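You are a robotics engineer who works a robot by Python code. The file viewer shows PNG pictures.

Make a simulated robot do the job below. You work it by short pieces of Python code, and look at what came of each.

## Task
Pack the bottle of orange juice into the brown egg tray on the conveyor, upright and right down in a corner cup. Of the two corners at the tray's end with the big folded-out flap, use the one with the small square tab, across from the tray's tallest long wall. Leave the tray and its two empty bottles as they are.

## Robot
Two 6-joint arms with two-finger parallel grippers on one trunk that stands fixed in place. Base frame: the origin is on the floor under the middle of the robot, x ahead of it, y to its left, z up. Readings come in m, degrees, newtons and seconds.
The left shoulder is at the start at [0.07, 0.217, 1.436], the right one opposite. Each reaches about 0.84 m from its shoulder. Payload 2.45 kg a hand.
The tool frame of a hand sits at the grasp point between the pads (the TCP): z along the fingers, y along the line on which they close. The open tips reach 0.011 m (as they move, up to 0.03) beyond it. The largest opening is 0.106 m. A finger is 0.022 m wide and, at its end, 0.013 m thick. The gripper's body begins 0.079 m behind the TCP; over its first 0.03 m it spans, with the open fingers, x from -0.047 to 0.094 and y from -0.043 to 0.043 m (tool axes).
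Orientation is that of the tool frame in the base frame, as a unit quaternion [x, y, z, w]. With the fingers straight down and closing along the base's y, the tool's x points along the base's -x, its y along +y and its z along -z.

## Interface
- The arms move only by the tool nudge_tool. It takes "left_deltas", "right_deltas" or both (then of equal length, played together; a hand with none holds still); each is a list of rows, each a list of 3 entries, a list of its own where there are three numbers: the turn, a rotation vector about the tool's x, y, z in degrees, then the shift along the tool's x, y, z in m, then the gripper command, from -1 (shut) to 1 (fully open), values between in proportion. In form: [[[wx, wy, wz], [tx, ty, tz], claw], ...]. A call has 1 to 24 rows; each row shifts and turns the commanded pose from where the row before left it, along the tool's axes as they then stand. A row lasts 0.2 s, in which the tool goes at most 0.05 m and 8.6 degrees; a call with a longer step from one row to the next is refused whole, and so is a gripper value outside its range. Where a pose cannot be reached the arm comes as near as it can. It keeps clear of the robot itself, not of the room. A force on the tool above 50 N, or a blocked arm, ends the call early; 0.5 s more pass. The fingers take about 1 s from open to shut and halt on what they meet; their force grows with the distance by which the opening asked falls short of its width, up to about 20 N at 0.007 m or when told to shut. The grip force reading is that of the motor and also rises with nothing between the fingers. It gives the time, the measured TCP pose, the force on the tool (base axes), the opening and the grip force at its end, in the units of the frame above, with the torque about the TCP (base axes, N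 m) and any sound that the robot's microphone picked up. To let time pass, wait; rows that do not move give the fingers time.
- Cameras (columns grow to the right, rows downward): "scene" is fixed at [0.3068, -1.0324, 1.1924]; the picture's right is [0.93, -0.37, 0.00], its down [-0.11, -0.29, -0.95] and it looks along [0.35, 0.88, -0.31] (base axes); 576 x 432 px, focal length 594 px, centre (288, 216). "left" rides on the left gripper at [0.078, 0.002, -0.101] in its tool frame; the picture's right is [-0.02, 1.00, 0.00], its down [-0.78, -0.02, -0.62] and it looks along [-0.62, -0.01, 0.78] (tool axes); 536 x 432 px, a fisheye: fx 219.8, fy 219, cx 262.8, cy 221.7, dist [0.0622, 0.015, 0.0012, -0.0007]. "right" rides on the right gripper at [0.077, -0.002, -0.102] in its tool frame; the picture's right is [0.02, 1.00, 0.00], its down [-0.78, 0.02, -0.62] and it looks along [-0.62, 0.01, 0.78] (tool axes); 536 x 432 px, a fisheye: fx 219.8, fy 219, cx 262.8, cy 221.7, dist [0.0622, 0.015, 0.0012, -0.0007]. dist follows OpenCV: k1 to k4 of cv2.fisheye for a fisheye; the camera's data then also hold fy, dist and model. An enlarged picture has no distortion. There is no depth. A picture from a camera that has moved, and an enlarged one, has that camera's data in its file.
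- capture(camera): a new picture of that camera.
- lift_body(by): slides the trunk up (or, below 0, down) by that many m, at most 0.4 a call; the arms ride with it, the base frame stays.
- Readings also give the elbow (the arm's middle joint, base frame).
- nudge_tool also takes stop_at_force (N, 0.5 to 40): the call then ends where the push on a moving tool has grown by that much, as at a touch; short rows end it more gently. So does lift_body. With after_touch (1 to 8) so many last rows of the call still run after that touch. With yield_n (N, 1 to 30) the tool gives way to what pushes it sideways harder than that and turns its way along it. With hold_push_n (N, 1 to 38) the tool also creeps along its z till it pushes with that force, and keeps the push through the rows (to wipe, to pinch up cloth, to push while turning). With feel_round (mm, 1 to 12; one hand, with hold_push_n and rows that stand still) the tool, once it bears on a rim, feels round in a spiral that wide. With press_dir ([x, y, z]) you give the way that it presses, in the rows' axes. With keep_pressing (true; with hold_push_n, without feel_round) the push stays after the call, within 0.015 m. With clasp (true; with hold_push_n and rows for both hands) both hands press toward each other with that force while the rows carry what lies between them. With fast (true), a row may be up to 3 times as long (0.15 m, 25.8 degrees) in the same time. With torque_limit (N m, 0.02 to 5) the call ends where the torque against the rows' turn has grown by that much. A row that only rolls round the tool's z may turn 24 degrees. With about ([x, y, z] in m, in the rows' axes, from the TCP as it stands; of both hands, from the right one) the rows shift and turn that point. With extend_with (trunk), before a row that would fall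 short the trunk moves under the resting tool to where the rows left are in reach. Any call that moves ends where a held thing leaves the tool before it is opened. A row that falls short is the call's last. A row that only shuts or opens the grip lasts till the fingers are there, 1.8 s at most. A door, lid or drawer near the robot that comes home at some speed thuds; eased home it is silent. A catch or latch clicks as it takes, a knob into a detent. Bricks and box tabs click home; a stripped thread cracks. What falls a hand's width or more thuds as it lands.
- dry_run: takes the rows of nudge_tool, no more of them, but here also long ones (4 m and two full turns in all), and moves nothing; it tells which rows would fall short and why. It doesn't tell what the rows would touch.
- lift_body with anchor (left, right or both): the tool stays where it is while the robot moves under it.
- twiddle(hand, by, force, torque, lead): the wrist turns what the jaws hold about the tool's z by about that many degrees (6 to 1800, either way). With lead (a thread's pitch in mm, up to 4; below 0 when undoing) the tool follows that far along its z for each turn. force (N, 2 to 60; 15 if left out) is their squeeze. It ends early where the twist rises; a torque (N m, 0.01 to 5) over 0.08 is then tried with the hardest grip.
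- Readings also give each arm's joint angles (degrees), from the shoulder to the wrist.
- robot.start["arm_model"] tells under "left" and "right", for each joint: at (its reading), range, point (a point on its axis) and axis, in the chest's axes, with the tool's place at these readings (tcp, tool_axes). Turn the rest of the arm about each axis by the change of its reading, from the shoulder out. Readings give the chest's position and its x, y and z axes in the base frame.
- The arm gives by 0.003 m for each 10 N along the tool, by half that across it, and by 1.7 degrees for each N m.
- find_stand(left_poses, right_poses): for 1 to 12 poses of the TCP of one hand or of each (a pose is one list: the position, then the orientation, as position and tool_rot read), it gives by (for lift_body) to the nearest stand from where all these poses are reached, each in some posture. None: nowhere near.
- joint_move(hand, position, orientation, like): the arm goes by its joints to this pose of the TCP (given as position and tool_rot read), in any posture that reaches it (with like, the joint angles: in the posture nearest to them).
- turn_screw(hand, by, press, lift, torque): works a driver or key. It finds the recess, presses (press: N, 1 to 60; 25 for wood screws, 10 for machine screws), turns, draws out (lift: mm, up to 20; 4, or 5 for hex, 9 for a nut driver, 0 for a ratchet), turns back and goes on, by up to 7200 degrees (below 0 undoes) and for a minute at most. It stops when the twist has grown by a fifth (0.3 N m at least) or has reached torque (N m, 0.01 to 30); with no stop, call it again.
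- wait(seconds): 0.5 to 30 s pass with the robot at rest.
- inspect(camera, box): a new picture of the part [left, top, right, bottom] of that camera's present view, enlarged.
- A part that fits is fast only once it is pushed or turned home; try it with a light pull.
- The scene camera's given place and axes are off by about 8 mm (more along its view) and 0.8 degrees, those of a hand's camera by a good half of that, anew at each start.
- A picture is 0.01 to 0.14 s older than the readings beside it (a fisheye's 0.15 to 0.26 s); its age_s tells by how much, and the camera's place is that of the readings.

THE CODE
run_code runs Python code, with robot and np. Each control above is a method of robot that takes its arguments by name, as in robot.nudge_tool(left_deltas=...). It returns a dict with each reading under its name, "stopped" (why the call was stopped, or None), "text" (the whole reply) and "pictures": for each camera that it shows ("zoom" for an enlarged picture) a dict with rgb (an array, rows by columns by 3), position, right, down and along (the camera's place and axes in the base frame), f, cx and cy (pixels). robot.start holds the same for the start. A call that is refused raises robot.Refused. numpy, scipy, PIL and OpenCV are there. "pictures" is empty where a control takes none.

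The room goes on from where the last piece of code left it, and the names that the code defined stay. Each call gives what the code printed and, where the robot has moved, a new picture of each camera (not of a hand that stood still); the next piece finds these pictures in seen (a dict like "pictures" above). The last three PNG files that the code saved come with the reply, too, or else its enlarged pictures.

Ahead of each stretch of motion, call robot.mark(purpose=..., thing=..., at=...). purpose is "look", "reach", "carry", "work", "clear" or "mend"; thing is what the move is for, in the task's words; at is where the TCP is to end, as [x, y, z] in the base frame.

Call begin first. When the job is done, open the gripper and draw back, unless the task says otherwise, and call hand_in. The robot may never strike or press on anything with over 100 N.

Request:
begin()

```text
The code runs in /workdir/runs/start0.
t: 0.0
left_position: [0.5317, 0.2159, 0.9935]
left_tool_rot: [0.0, 1.0, 0.001, -0.001]
left_force: [0.4, 0.7, -0.8]
left_ft_torque: [-0.01, 0.01, 0.0]
left_grip_width: 0.1059
left_finger_force: 0.1
left_joint angles: [21.8, 0.0, 0.0, 80.7, 0.0, -102.5, -0.1]
left_elbow: [0.2063, 0.2171, 1.1682]
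right_position: [0.3473, -0.4953, 0.9942]
right_tool_rot: [0.0, 1.0, 0.0, 0.0]
right_force: [-0.1, 0.0, -0.4]
right_ft_torque: [0.01, -0.01, 0.03]
right_grip_width: 0.106
right_finger_force: 0.1
right_joint angles: [-35.0, 84.7, 0.0, 98.5, 78.7, -56.1, 10.4]
right_elbow: [0.0779, -0.5097, 1.3946]
trunk travel left (down, up): [-0.909, 0.031]
chest position: [0.0036, -0.0032, 1.4349]
chest axes: [[1.0, 0.0002, -0.0024], [-0.0002, 1.0, 0.0013], [0.0024, -0.0013, 1.0]]
at 0 s; pictures: scene, right, left
```

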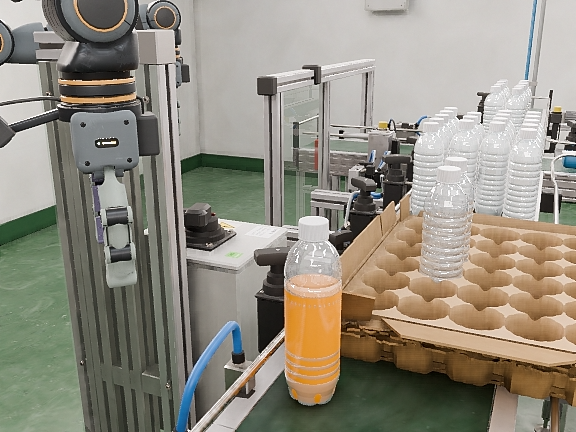

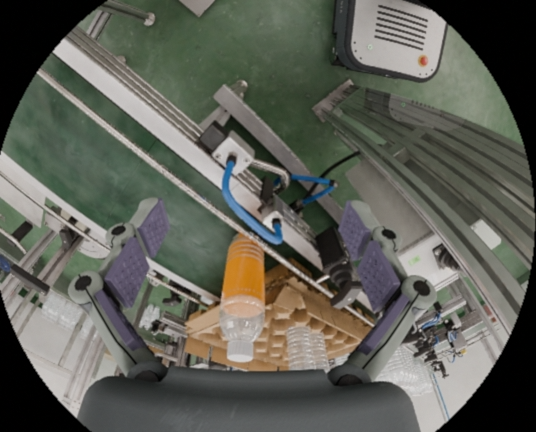

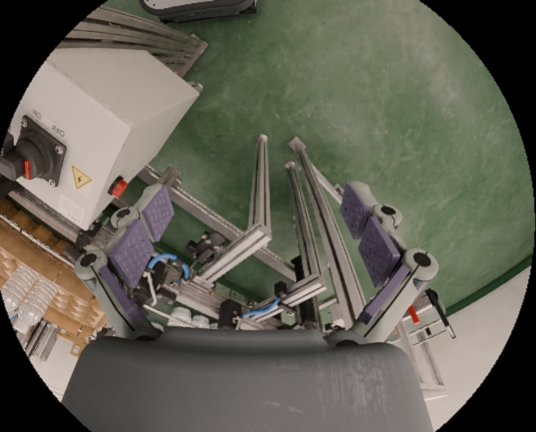

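```python
import json
s=robot.start
print(s.keys())
for k,v in s['pictures'].items():
    print(k,{a:(b if a!='rgb' else b.shape) for a,b in v.items()})
print(s['arm_model'])
from PIL import Image
r=robot.inspect(camera='scene',box=[320,160,576,420])
Image.fromarray(r['pictures']['zoom']['rgb']).save('z1.png')
print({a:(b if a!='rgb' else b.shape) for a,b in r['pictures']['zoom'].items()})
r=robot.inspect(camera='right',box=[170,220,400,400])
Image.fromarray(r['pictures']['zoom']['rgb']).save('z2.png')
r=robot.inspect(camera='left',box=[0,200,160,380])
Image.fromarray(r['pictures']['zoom']['rgb']).save('z3.png')
```

```text
dict_keys(['stopped', 'text', 't', 'left_position', 'left_tool_rot', 'left_force', 'left_ft_torque', 'left_grip_width', 'left_finger_force', 'left_joint angles', 'left_elbow', 'right_position', 'right_tool_rot', 'right_force', 'right_ft_torque', 'right_grip_width', 'right_finger_force', 'right_joint angles', 'right_elbow', 'trunk travel left (down, up)', 'chest position', 'chest axes', 'pictures', 'arm_model'])
scene {'position': array([ 0.3068, -1.0324,  1.1924]), 'right': array([ 0.9291, -0.3698,  0.    ]), 'down': array([-0.1135, -0.2851, -0.9517]), 'along': array([ 0.352 ,  0.8843, -0.3069]), 'f': 593.5, 'cx': 288.0, 'cy': 216.0, 'age_s': 0.022, 'rgb': (432, 576, 3)}
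right {'position': array([ 0.27  , -0.4984,  1.0961]), 'right': array([-0.0197,  0.9998, -0.0012]), 'down': array([0.7827, 0.0161, 0.6221]), 'along': array([ 0.622 ,  0.0113, -0.7829]), 'f': 219.8, 'cx': 262.8, 'cy': 221.7, 'fy': 219.0, 'dist': array([ 0.0622,  0.015 ,  0.0012, -0.0007]), 'model': 'fisheye', 'age_s': 0.185, 'rgb': (432, 536, 3)}
left {'position': array([0.4527, 0.2174, 1.0951]), 'right': array([0.0228, 0.9998, 0.0019]), 'down': array([ 0.7824, -0.019 ,  0.6224]), 'along': array([ 0.6224, -0.0127, -0.7826]), 'f': 219.8, 'cx': 262.8, 'cy': 221.7, 'fy': 219.0, 'dist': array([ 0.0622,  0.015 ,  0.0012, -0.0007]), 'model': 'fisheye', 'age_s': 0.2, 'rgb': (432, 536, 3)}
{'left': {'at': [21.81, 0.01, 0.0, 80.73, 0.01, -102.46, -0.05], 'range': [[-66.0, 170.0], [-23.0, 147.0], [0.0, 0.0], [2.0, 144.0], [-164.0, 164.0], [-115.0, 55.0], [-172.0, 172.0]], 'point': [[0.0665, 0.1496, 0.0004], [0.0665, 0.2186, 0.0003], [0.0999, 0.2185, -0.0825], [0.2052, 0.2183, -0.2646], [0.3124, 0.2183, -0.2709], [0.5262, 0.2184, -0.2227], [0.5265, 0.2183, -0.2777]], 'axis': [[0.0, -1.0, 0.0013], [0.9275, 0.0005, 0.3739], [0.0, 0.0, 0.0], [0.0001, -1.0, 0.0011], [-0.9756, -0.0003, -0.2195], [0.0, -1.0, 0.0013], [-0.0039, 0.0013, 1.0]], 'slides': [False, False, False, False, False, False, False], 'tcp': [0.5271, 0.2181, -0.4397], 'tool_axes': [[-1.0, 0.0009, -0.0039], [0.0009, 1.0, -0.0013], [0.0039, -0.0013, -1.0]]}, 'right': {'at': [-34.98, 84.66, 0.0, 98.51, 78.73, -56.14, 10.39], 'range': [[-66.0, 170.0], [-23.0, 147.0], [0.0, 0.0], [2.0, 144.0], [-164.0, 164.0], [-115.0, 55.0], [-172.0, 172.0]], 'point': [[0.0665, -0.1458, 0.0008], [0.0665, -0.2148, 0.0009], [0.0618, -0.3037, -0.0058], [0.075, -0.5111, -0.0383], [0.1616, -0.5251, -0.1002], [0.3412, -0.493, -0.2216], [0.3415, -0.4932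, -0.2766]], 'axis': [[0.0, -1.0, 0.0013], [-0.8208, 0.0008, 0.5713], [0.0, 0.0, 0.0], [0.5688, -0.092, 0.8173], [0.8196, 0.1466, -0.5539], [0.1787, -0.9839, 0.004], [0.0046, -0.0033, -1.0]], 'slides': [False, False, False, False, False, False, False], 'tcp': [0.3422, -0.4937, -0.4386], 'tool_axes': [[-1.0, 0.0017, -0.0046], [0.0017, 1.0, -0.0032], [0.0046, -0.0033, -1.0]]}}
{'position': array([ 0.3068, -1.0324,  1.1924]), 'right': array([ 0.9291, -0.3698,  0.    ]), 'down': array([-0.1135, -0.2851, -0.9517]), 'along': array([ 0.352 ,  0.8843, -0.3069]), 'f': 986.0, 'cx': 97.5, 'cy': 93.0, 'age_s': 0.022, 'rgb': (432, 576, 3)}
at 0 s; pictures: z1.png, z2.png, z3.png
```

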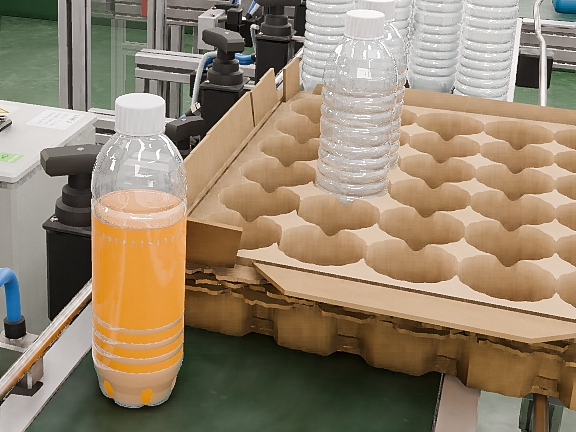

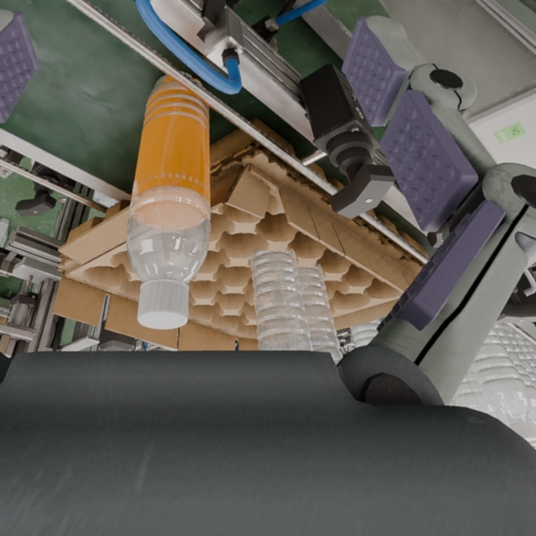

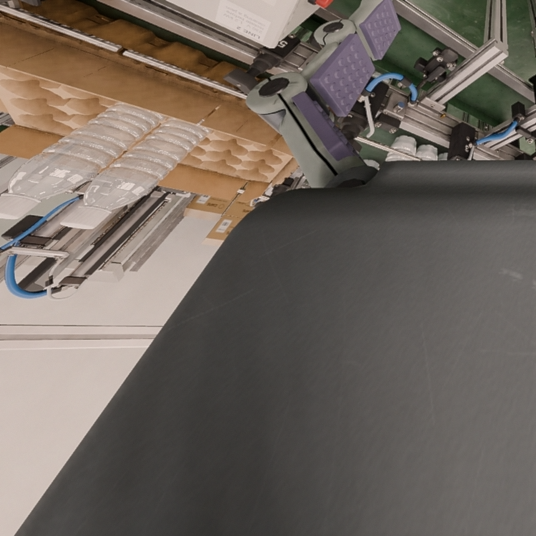

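```python
Z={}
def zoom(cam,box,name):
    r=robot.inspect(camera=cam,box=box)
    p=r['pictures']['zoom']; Z[name]=p
    im=Image.fromarray(p['rgb']); im=im.resize((im.width*2,im.height*2),Image.LANCZOS); im.save(name+'.png')
    print(name,{a:(b if a!='rgb' else b.shape) for a,b in p.items()})
    return p
zoom('scene',[325,255,445,345],'a')
zoom('right',[175,265,300,375],'b')
zoom('right',[250,255,330,335],'c')
```

```text
a {'position': array([ 0.3068, -1.0324,  1.1924]), 'right': array([ 0.9291, -0.3698,  0.    ]), 'down': array([-0.1135, -0.2851, -0.9517]), 'along': array([ 0.352 ,  0.8843, -0.3069]), 'f': 2848.6, 'cx': -177.6, 'cy': -187.2, 'age_s': 0.022, 'rgb': (432, 576, 3)}
b {'position': array([ 0.27  , -0.4984,  1.0961]), 'right': array([-0.0197,  0.9998, -0.0012]), 'down': array([0.7827, 0.0161, 0.6221]), 'along': array([ 0.622 ,  0.0113, -0.7829]), 'f': 787.9, 'cx': 380.8, 'cy': -144.8, 'age_s': 0.185, 'rgb': (536, 536, 3)}
c {'position': array([ 0.27  , -0.4984,  1.0961]), 'right': array([-0.0197,  0.9998, -0.0012]), 'down': array([0.7827, 0.0161, 0.6221]), 'along': array([ 0.622 ,  0.0113, -0.7829]), 'f': 1276.8, 'cx': 91.6, 'cy': -195.9, 'age_s': 0.185, 'rgb': (536, 536, 3)}
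at 0 s; pictures: a.png, b.png, c.png
```

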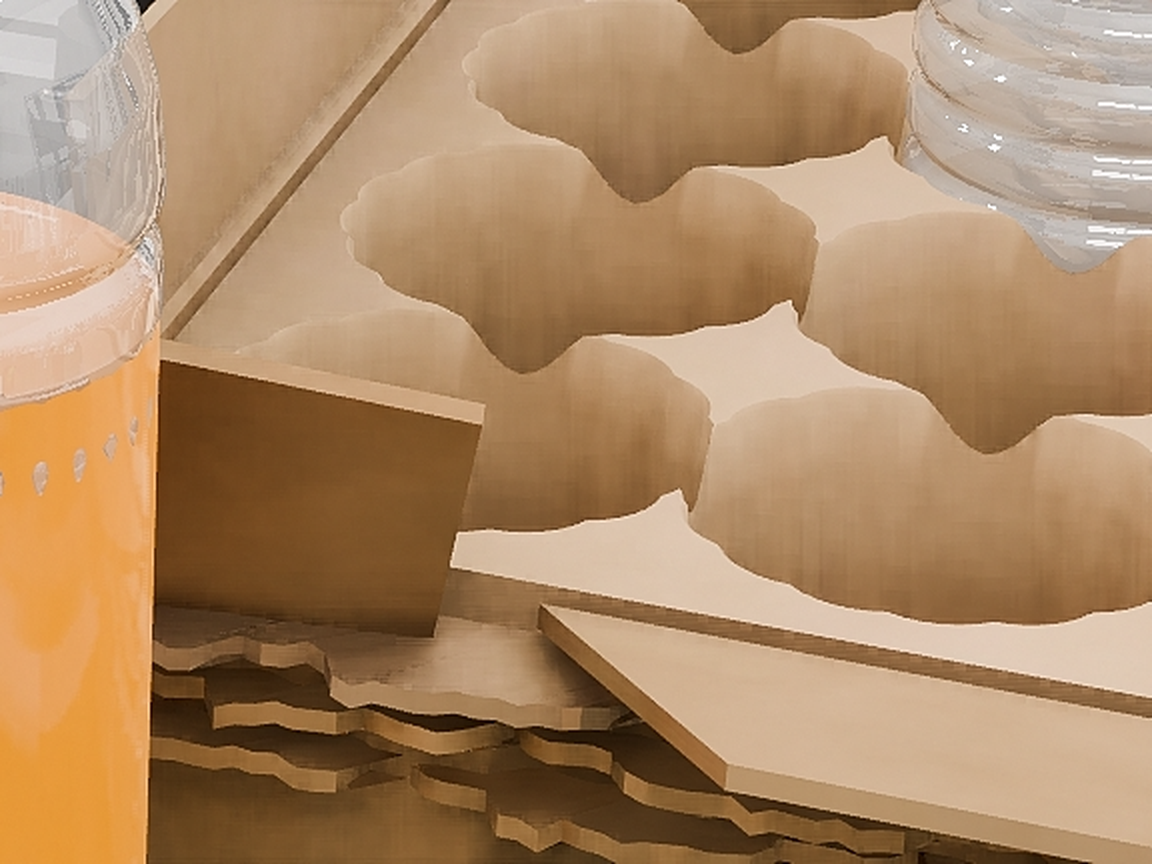

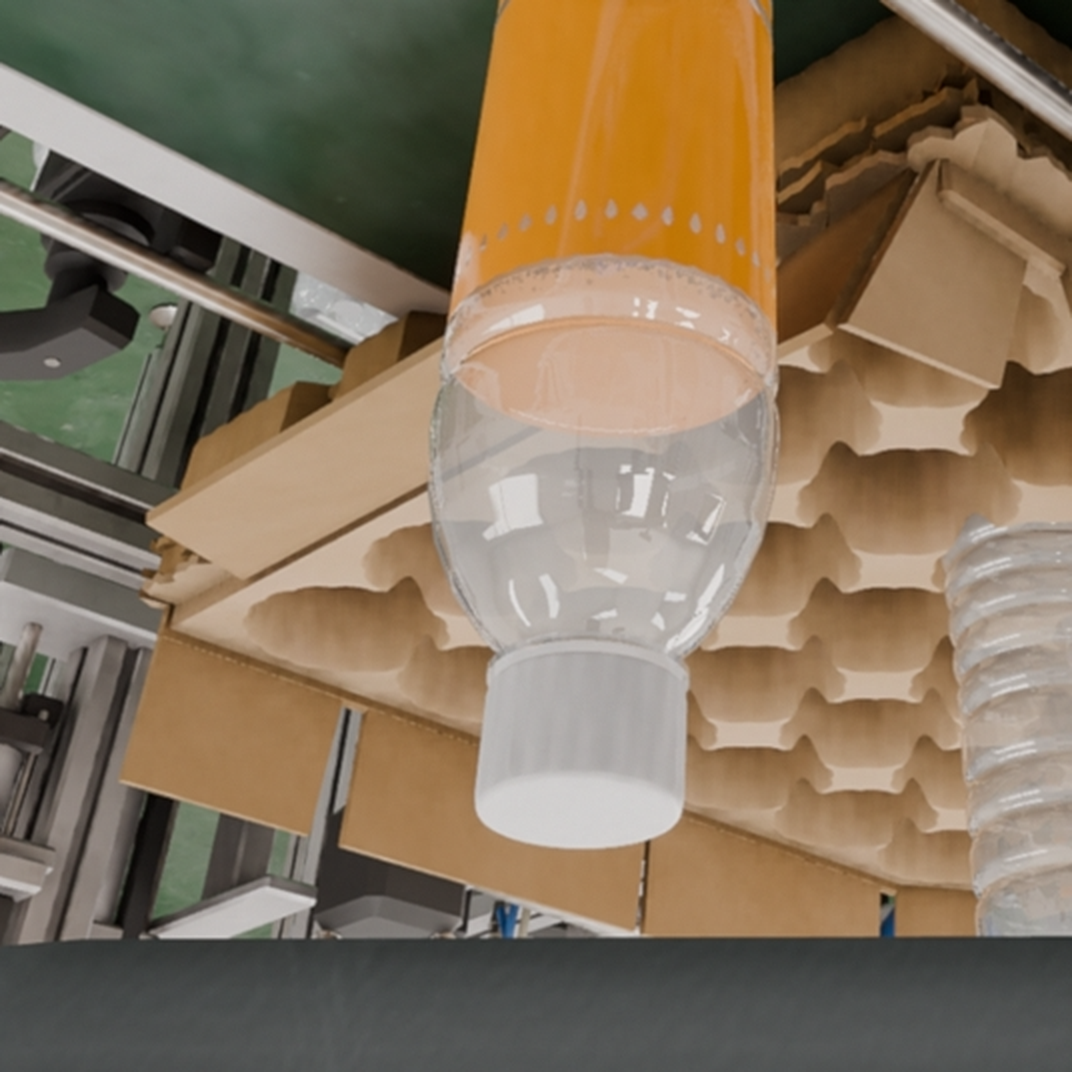

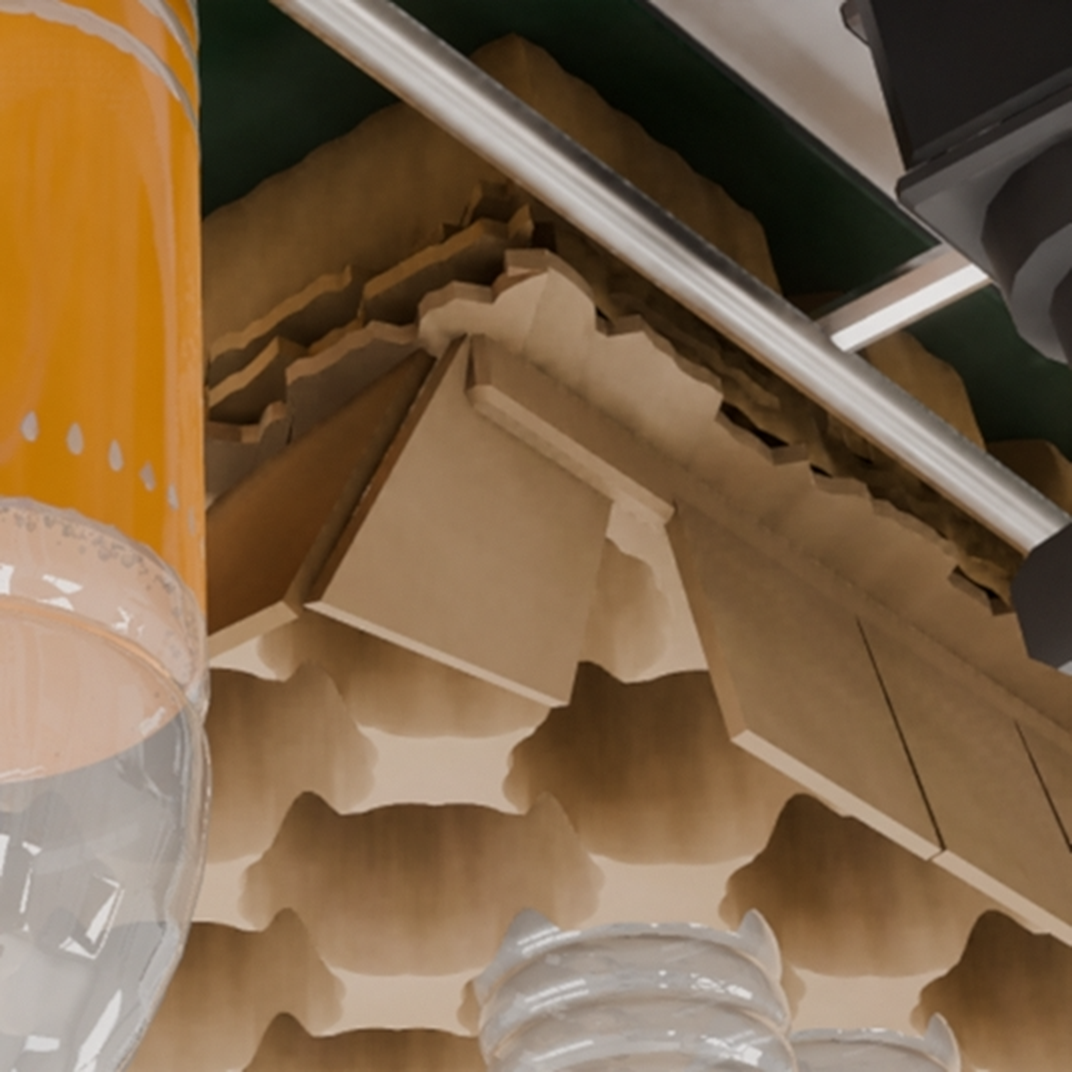

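```python
zoom('scene',[265,205,385,295],'d')
zoom('scene',[255,325,375,415],'e')
zoom('right',[200,215,290,305],'f')
```

```text
d {'position': array([ 0.3068, -1.0324,  1.1924]), 'right': array([ 0.9291, -0.3698,  0.    ]), 'down': array([-0.1135, -0.2851, -0.9517]), 'along': array([ 0.352 ,  0.8843, -0.3069]), 'f': 2848.6, 'cx': 110.4, 'cy': 52.8, 'age_s': 0.022, 'rgb': (432, 576, 3)}
e {'position': array([ 0.3068, -1.0324,  1.1924]), 'right': array([ 0.9291, -0.3698,  0.    ]), 'down': array([-0.1135, -0.2851, -0.9517]), 'along': array([ 0.352 ,  0.8843, -0.3069]), 'f': 2848.6, 'cx': 158.4, 'cy': -523.2, 'age_s': 0.022, 'rgb': (432, 576, 3)}
f {'position': array([ 0.27  , -0.4984,  1.0961]), 'right': array([-0.0197,  0.9998, -0.0012]), 'down': array([0.7827, 0.0161, 0.6221]), 'along': array([ 0.622 ,  0.0113, -0.7829]), 'f': 1228.2, 'cx': 375.5, 'cy': 38.0, 'age_s': 0.185, 'rgb': (536, 536, 3)}
at 0 s; pictures: d.png, e.png, f.png
```

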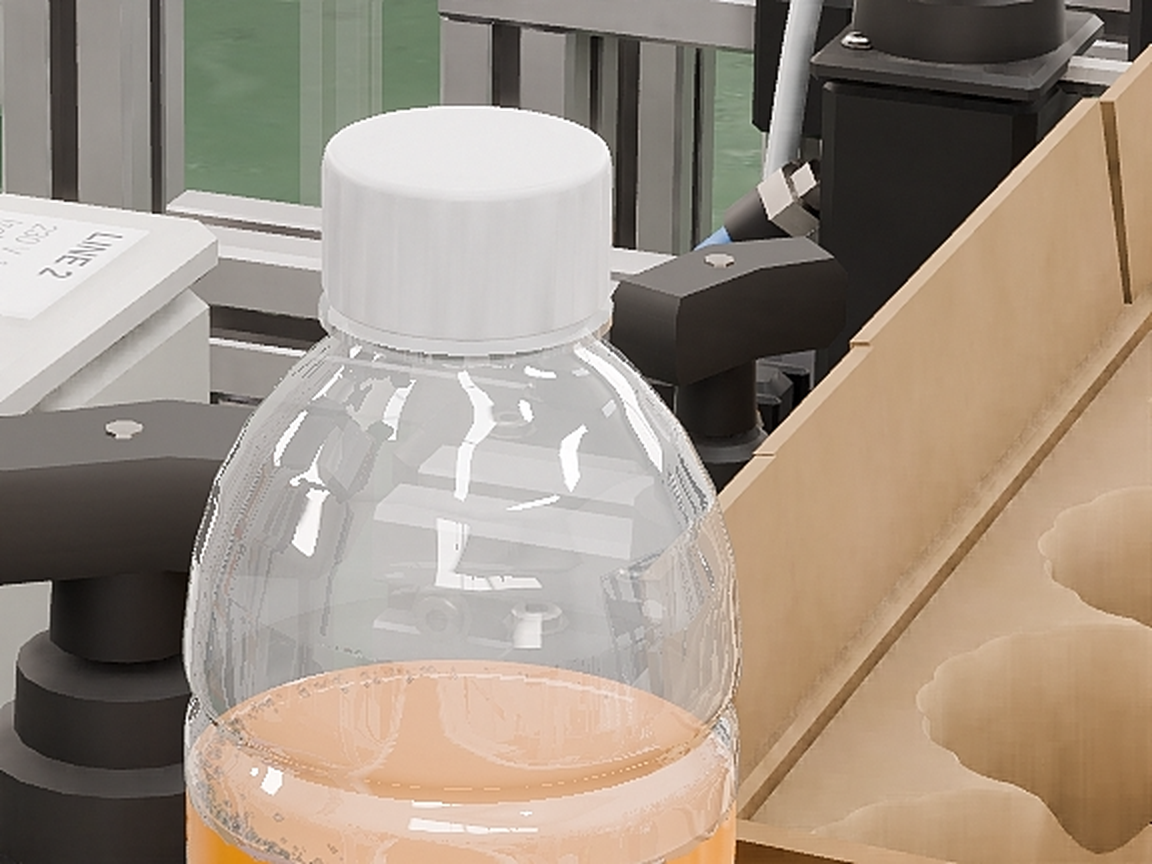

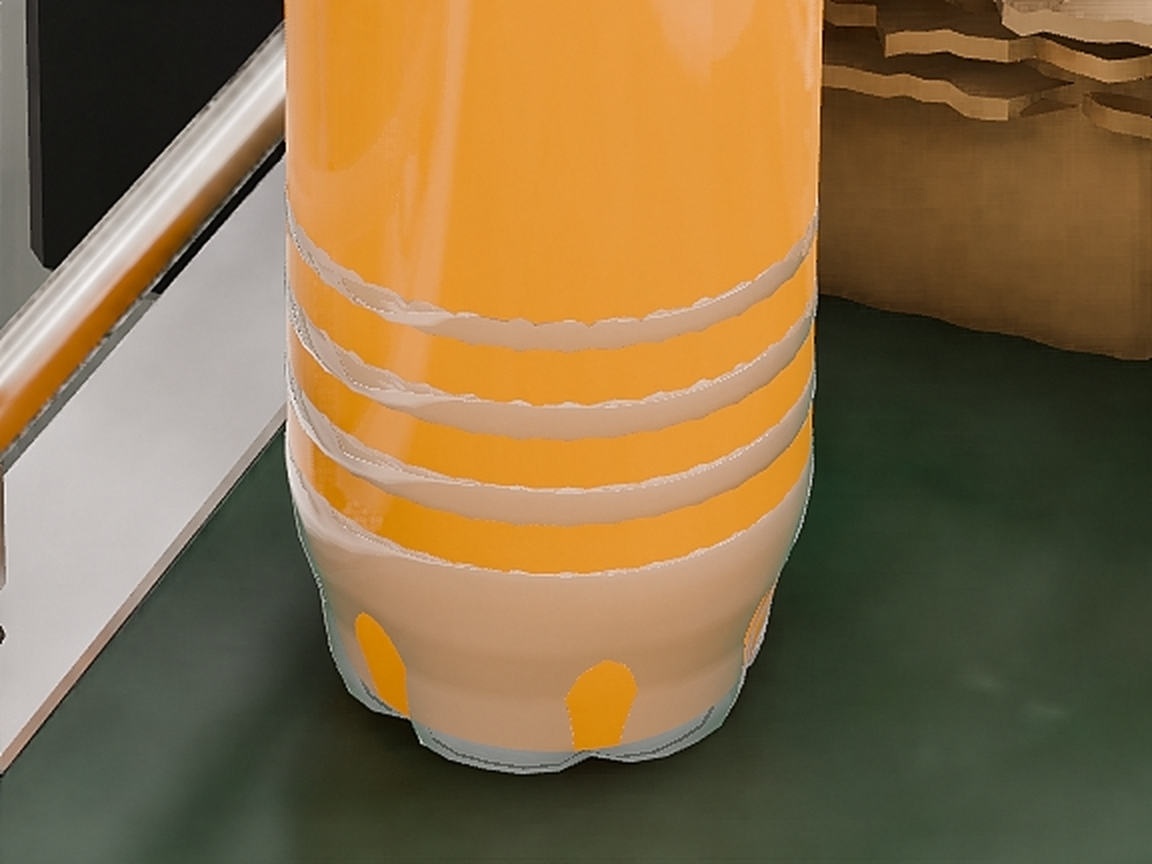

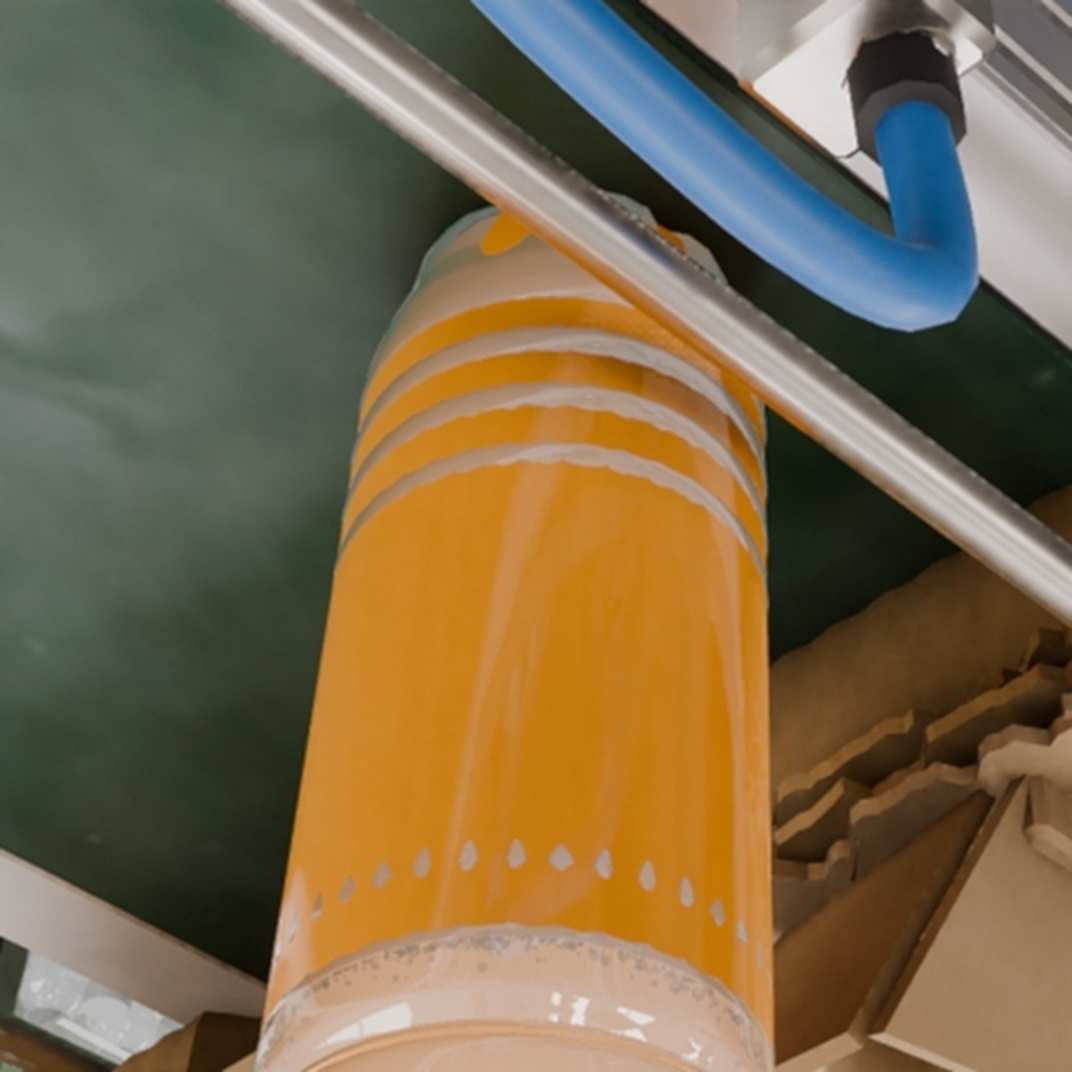

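```python
import cv2
from scipy.spatial.transform import Rotation as R
np.set_printoptions(precision=4,suppress=True)
def ray(p,u,v,sc=1):
    u=(u+0.5)/sc-0.5 if sc!=1 else u; v=(v+0.5)/sc-0.5 if sc!=1 else v
    if p.get('model')=='fisheye':
        K=np.array([[p['f'],0,p['cx']],[0,p['fy'],p['cy']],[0,0,1]])
        x,y=cv2.fisheye.undistortPoints(np.array([[[u,v]]],float),K,np.array(p['dist']))[0,0]
    else:
        x=(u-p['cx'])/p['f']; y=(v-p['cy'])/p['f']
    d=x*np.array(p['right'])+y*np.array(p['down'])+np.array(p['along'])
    return np.array(p['position']),d/np.linalg.norm(d)
def tri(*rays):
    A=np.zeros((3,3));b=np.zeros(3)
    for o,d in rays:
        M=np.eye(3)-np.outer(d,d);A+=M;b+=M@o
    X=np.linalg.solve(A,b)
    return X,[round(float(np.linalg.norm(np.cross(X-o,d))),4) for o,d in rays]
def onz(r,z):
    o,d=r; return o+d*(z-o[2])/d[2]
def proj(p,X,sc=1):
    X=np.atleast_2d(X)-p['position']
    c=np.stack([X@p['right'],X@p['down'],X@p['along']],1)
    if p.get('model')=='fisheye':
        r=np.hypot(c[:,0],c[:,1]); th=np.arctan2(r,c[:,2]); k=p['dist']
        td=th*(1+k[0]*th**2+k[1]*th**4+k[2]*th**6+k[3]*th**8)
        uv=np.stack([p['f']*td*c[:,0]/r+p['cx'],p['fy']*td*c[:,1]/r+p['cy']],1)
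    else:
        uv=np.stack([p['f']*c[:,0]/c[:,2]+p['cx'],p['f']*c[:,1]/c[:,2]+p['cy']],1)
    return (uv+0.5)*sc-0.5
cap,e=tri(ray(Z['d'],467,150,2),ray(Z['b'],580,808,2)); print('cap',cap,e)
for n,w in(('cap',290),('body',555)):
    print(n,w/2/2848.6*((cap-Z['d']['position'])@Z['d']['along']))
print('cap from right',208/2/787.9*((cap-Z['b']['position'])@Z['b']['along']))
# height of the base: ray to the front of the base
def atdist(r,xy,off=0):
    o,d=r; D=np.linalg.norm(xy[:2]-o[:2])-off; return o+d*D/np.linalg.norm(d[:2])
print('base front',atdist(ray(Z['e'],545,772,2),cap,0.022), atdist(ray(Z['f'],575,190,2),cap,0.022))
print('cap bottom',atdist(ray(Z['d'],467,342,2),cap,0.016))
print('waist',atdist(ray(Z['d'],467,800,2),cap,0.030))
print('body wide',530/2/2848.6*((np.array([cap[0],cap[1],0.79])-Z['d']['position'])@Z['d']['along']))
```

```text
cap [ 0.5388 -0.5208  1.0112] [0.0044, 0.0044]
cap 0.03001531082597815
body 0.05744309485661336
cap from right 0.030802572192050463
base front [ 0.5296 -0.5408  0.8069] [ 0.5167 -0.5208  0.8141]
cap bottom [ 0.5317 -0.5351  0.9914]
waist [ 0.5265 -0.5482  0.9468]
body wide 0.06117177184489694
at 0 s; pictures: none, as the robot has not moved
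```

```python
zoom('scene',[320,180,480,300],'g')
zoom('right',[265,270,385,380],'h')
zoom('left',[0,190,130,370],'i')
```

```text
g {'position': array([ 0.3068, -1.0324,  1.1924]), 'right': array([ 0.9291, -0.3698,  0.    ]), 'down': array([-0.1135, -0.2851, -0.9517]), 'along': array([ 0.352 ,  0.8843, -0.3069]), 'f': 2136.4, 'cx': -115.2, 'cy': 129.6, 'age_s': 0.022, 'rgb': (432, 576, 3)}
h {'position': array([ 0.27  , -0.4984,  1.0961]), 'right': array([-0.0197,  0.9998, -0.0012]), 'down': array([0.7827, 0.0161, 0.6221]), 'along': array([ 0.622 ,  0.0113, -0.7829]), 'f': 760.2, 'cx': -7.5, 'cy': -170.1, 'age_s': 0.185, 'rgb': (536, 536, 3)}
i {'position': array([0.4527, 0.2174, 1.0951]), 'right': array([0.0228, 0.9998, 0.0019]), 'down': array([ 0.7824, -0.019 ,  0.6224]), 'along': array([ 0.6224, -0.0127, -0.7826]), 'f': 225.3, 'cx': 482.9, 'cy': 52.8, 'age_s': 0.2, 'rgb': (536, 536, 3)}
at 0 s; pictures: g.png, h.png, i.png
```

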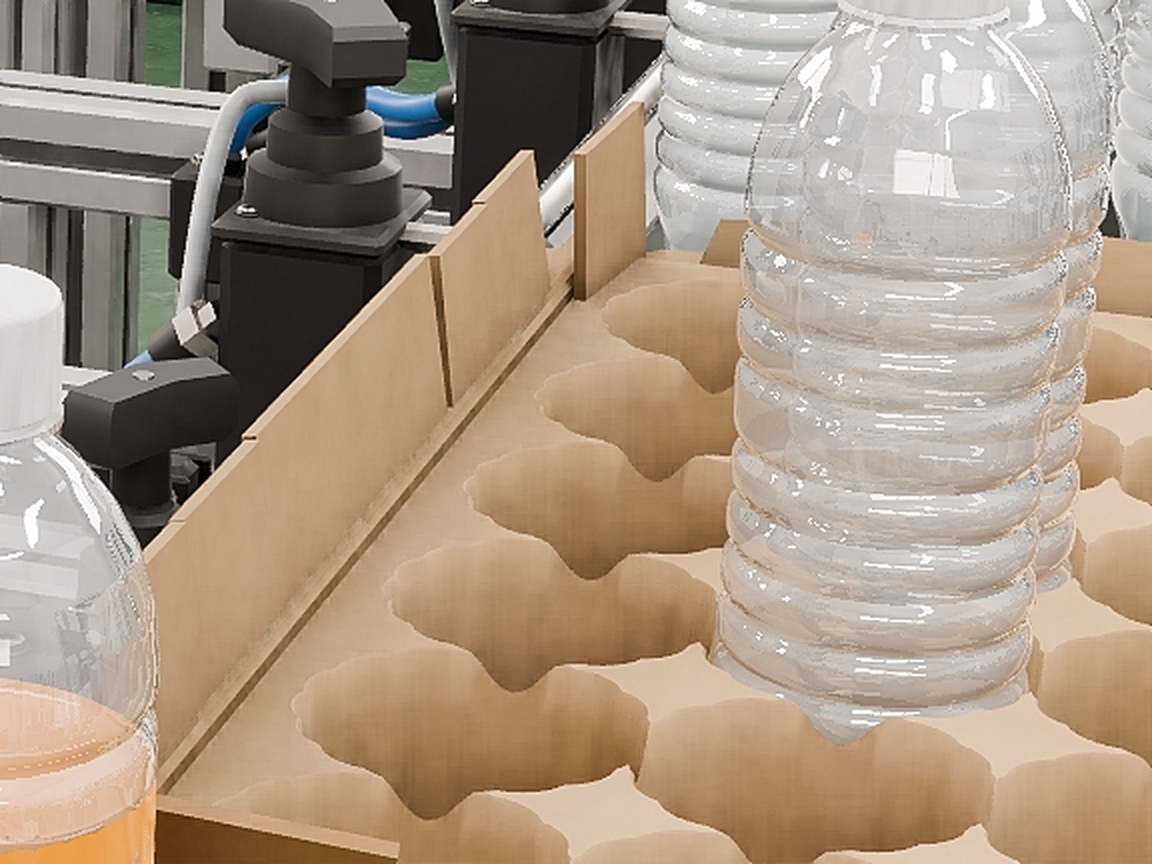

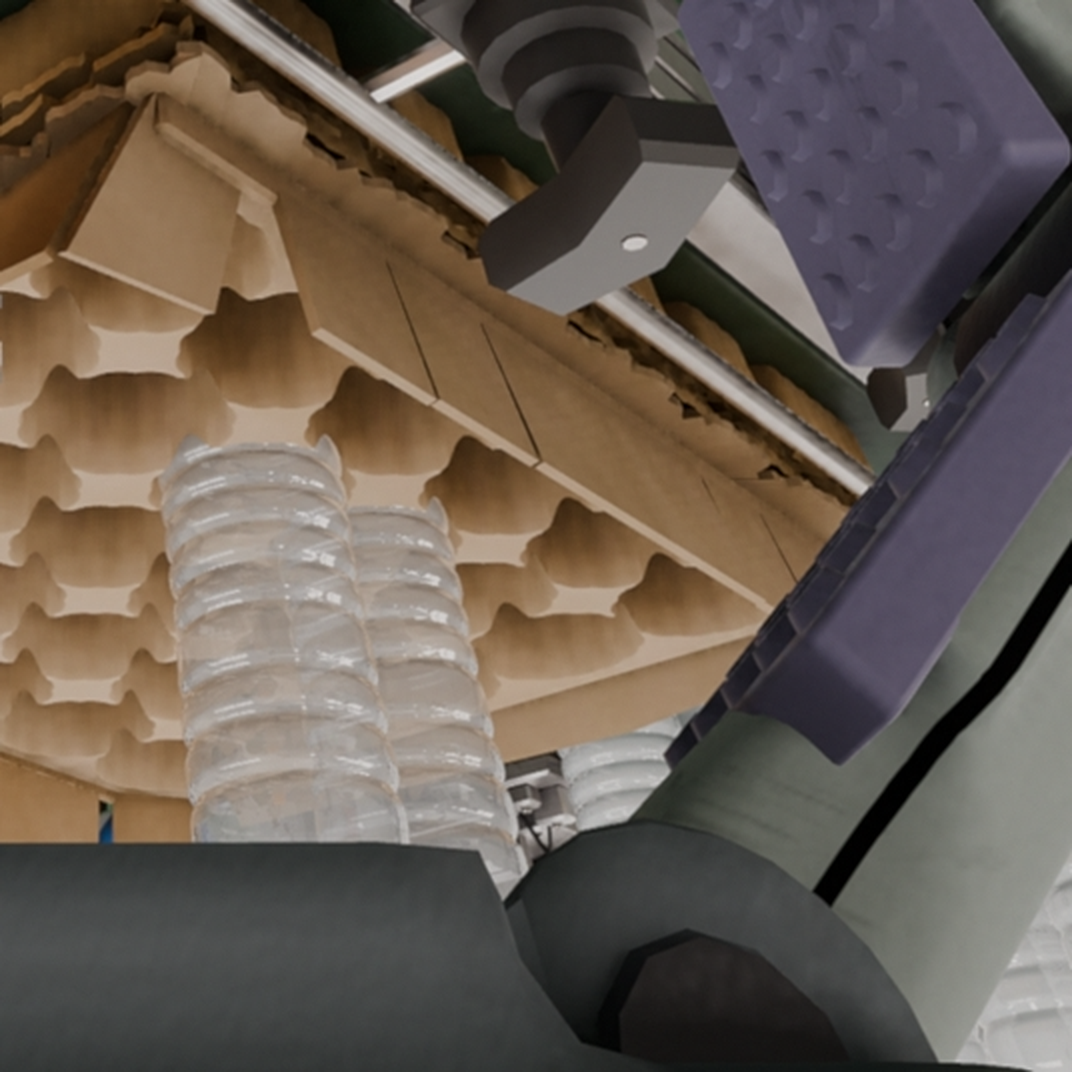

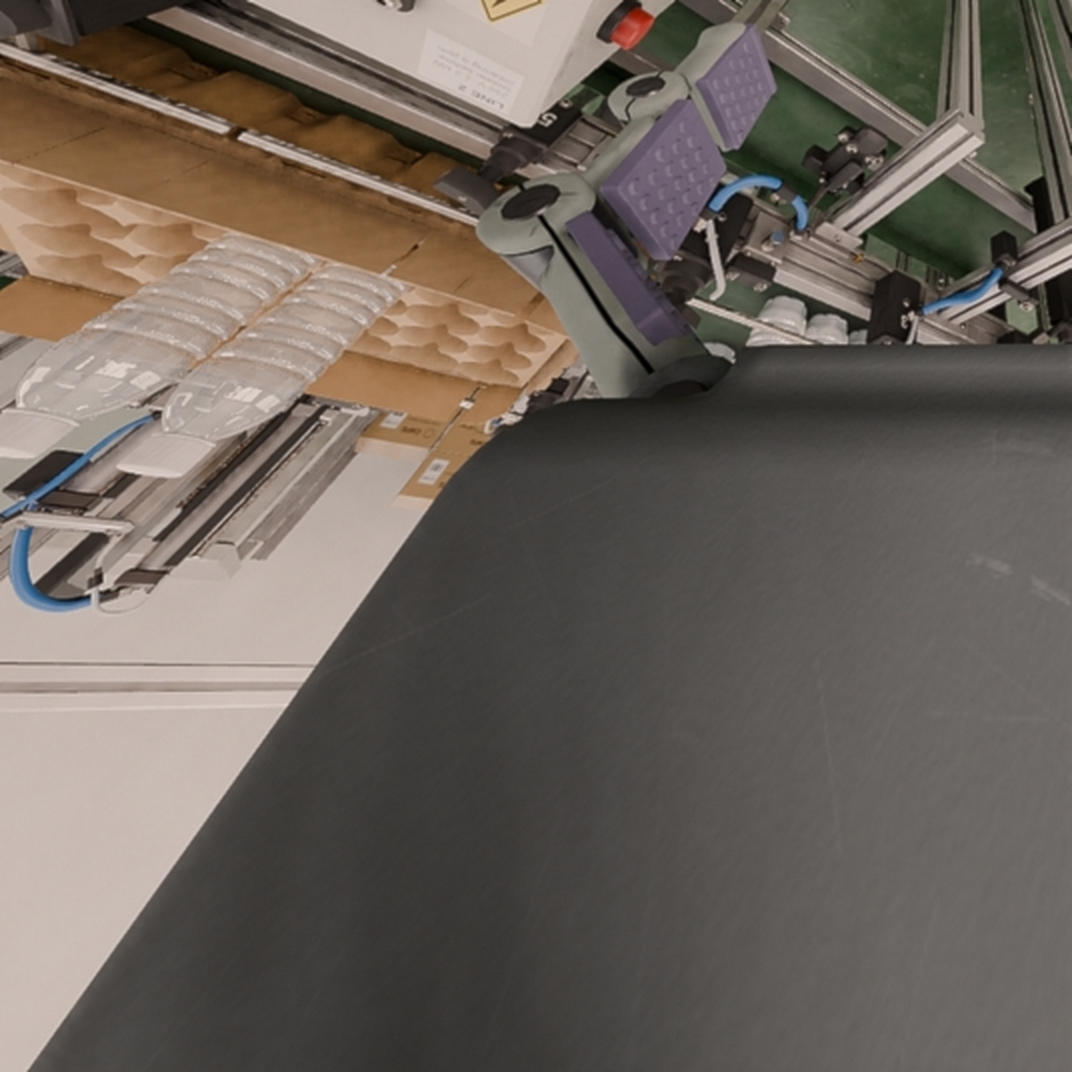

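```python
for n,a,b in [('slit1',('d',765,455),('h',433,402)),('slit2',('d',860,344),('h',537,464)),('screw',('d',123,429),('h',635,242)),('diamond',('a',755,362),('c',440,770))]:
    print(n,*tri(ray(Z[a[0]],a[1],a[2],2),ray(Z[b[0]],b[1],b[2],2)))
def ortho(p,z,x0,x1,y0,y1,res=0.0003):
    xs=np.arange(x1,x0,-res); ys=np.arange(y1,y0,-res)
    Xg,Yg=np.meshgrid(xs,ys,indexing='ij')
    uv=proj(p,np.stack([Xg.ravel(),Yg.ravel(),np.full(Xg.size,z)],1)).astype(np.float32)
    im=cv2.remap(p['rgb'],uv[:,0].reshape(Xg.shape),uv[:,1].reshape(Xg.shape),cv2.INTER_CUBIC).copy()
    for x in np.arange(np.ceil(x0*50)/50,x1,0.02):
        r=int((x1-x)/res); cv2.line(im,(0,r),(12,r),(0,0,255),1); cv2.putText(im,'%.2f'%x,(14,r+4),0,0.4,(0,0,255),1)
        for y in np.arange(np.ceil(y0*50)/50,y1,0.02):
            cv2.circle(im,(int((y1-y)/res),r),1,(0,0,255),-1)
    for y in np.arange(np.ceil(y0*50)/50,y1,0.02):
        c=int((y1-y)/res); cv2.line(im,(c,0),(c,12),(0,0,255),1); cv2.putText(im,'%.2f'%y,(c-20,26),0,0.4,(0,0,255),1)
    return im
p=robot.inspect(camera='scene',box=[320,200,576,392])['pictures']['zoom'];Z['s']=p
Image.fromarray(ortho(p,0.885,0.54,0.90,-0.66,-0.2,0.0004)).save('o1.png')
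```

```text
slit1 [ 0.6481 -0.38    0.9099] [0.0041, 0.0041]
slit2 [ 0.6806 -0.3461  0.9103] [0.0041, 0.0041]
screw [ 0.5631 -0.3557  0.9168] [0.0037, 0.0037]
diamond [ 0.6995 -0.4466  0.8717] [0.004, 0.004]
at 0 s; pictures: o1.png
```

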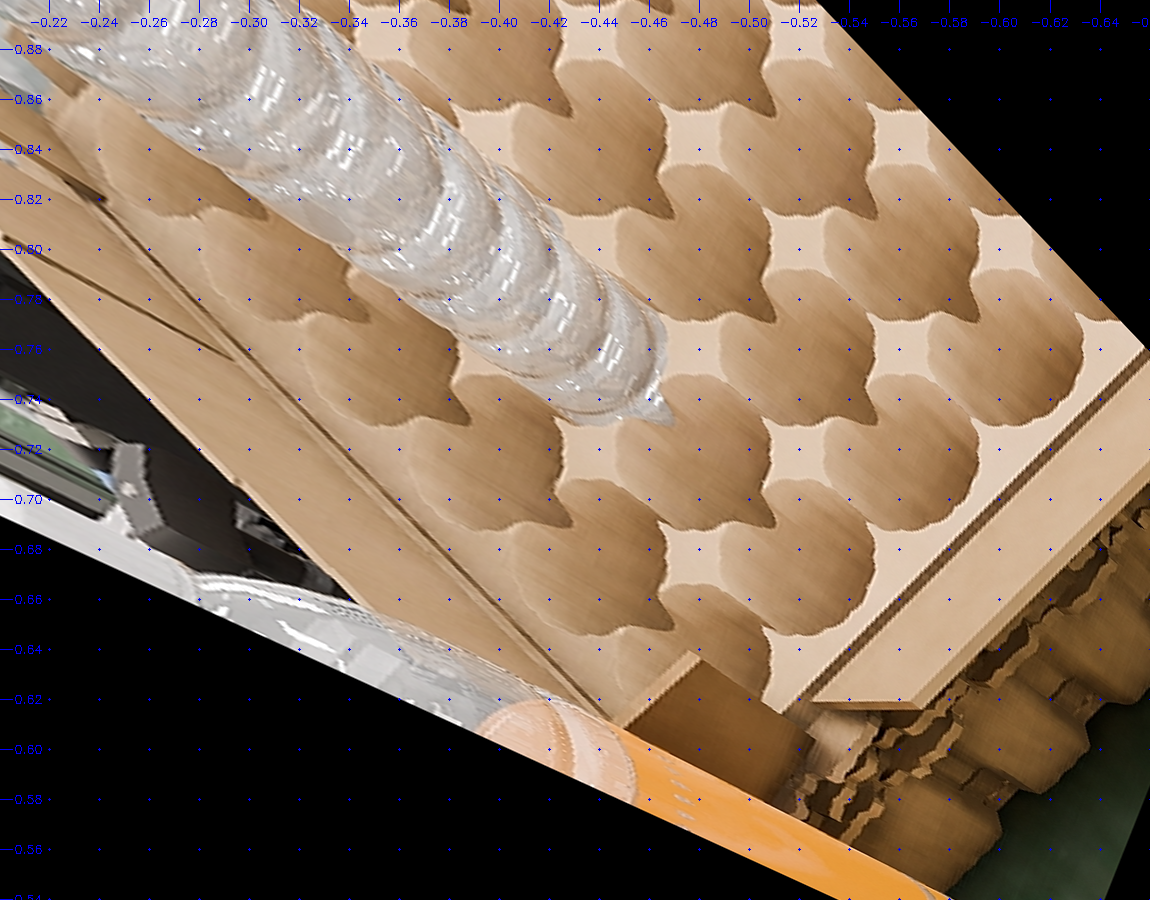

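```python
P0=s['pictures']
print('foot R',onz(ray(P0['right'],335,103),0),onz(ray(P0['right'],352,82),0),onz(ray(P0['right'],315,112),0))
print('foot L',onz(ray(P0['left'],195,55),0),onz(ray(P0['left'],206,44),0))
for y in (-0.2,-0.25,-0.3,-0.35):
    for uv in ((175,32),(135,35),(38,35)):
        o,d=ray(P0['scene'],*uv); print(y,uv,o+d*(y-o[1])/d[1])
print('hose end',tri(ray(P0['scene'],238,355),ray(P0['right'],277,224)))
print('hose top',tri(ray(P0['scene'],230,325),ray(P0['right'],272,241)))
a=ortho(Z['s'],0.872,0.58,0.82,-0.58,-0.34,0.0004); b=ortho(Z['c'],0.872,0.58,0.82,-0.58,-0.34,0.0004)
Image.fromarray(np.hstack([a,b])).save('o1.png')
zoom('scene',[0,0,288,216],'j')
Image.fromarray(P0['right']['rgb']).resize((1072,864),Image.LANCZOS).save('r0.png')
```

```text
foot R [ 0.4013 -0.1495  0.    ] [ 0.2901 -0.0797  0.    ] [ 0.4549 -0.2433  0.    ]
foot L [ 0.362  -0.0813  0.    ] [ 0.3189 -0.0266  0.    ]
-0.2 (175, 32) [ 0.4746 -0.2     1.1829]
-0.2 (135, 35) [ 0.4216 -0.2     1.1794]
-0.2 (38, 35) [ 0.3033 -0.2     1.1801]
-0.25 (175, 32) [ 0.4645 -0.25    1.1835]
-0.25 (135, 35) [ 0.4147 -0.25    1.1802]
-0.25 (38, 35) [ 0.3035 -0.25    1.1808]
-0.3 (175, 32) [ 0.4545 -0.3     1.1841]
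-0.3 (135, 35) [ 0.4078 -0.3     1.181 ]
-0.3 (38, 35) [ 0.3037 -0.3     1.1816]
-0.35 (175, 32) [ 0.4444 -0.35    1.1846]
-0.35 (135, 35) [ 0.4009 -0.35    1.1817]
-0.35 (38, 35) [ 0.3039 -0.35    1.1823]
hose end (array([ 0.4707, -0.4743,  0.8454]), [0.0019, 0.0019])
hose top (array([ 0.4608, -0.4837,  0.8904]), [0.0031, 0.0031])
j {'position': array([ 0.3068, -1.0324,  1.1924]), 'right': array([ 0.9291, -0.3698,  0.    ]), 'down': array([-0.1135, -0.2851, -0.9517]), 'along': array([ 0.352 ,  0.8843, -0.3069]), 'f': 1186.9, 'cx': 576.0, 'cy': 432.0, 'age_s': 0.022, 'rgb': (432, 576, 3)}
at 0 s; pictures: o1.png, j.png, r0.png
```

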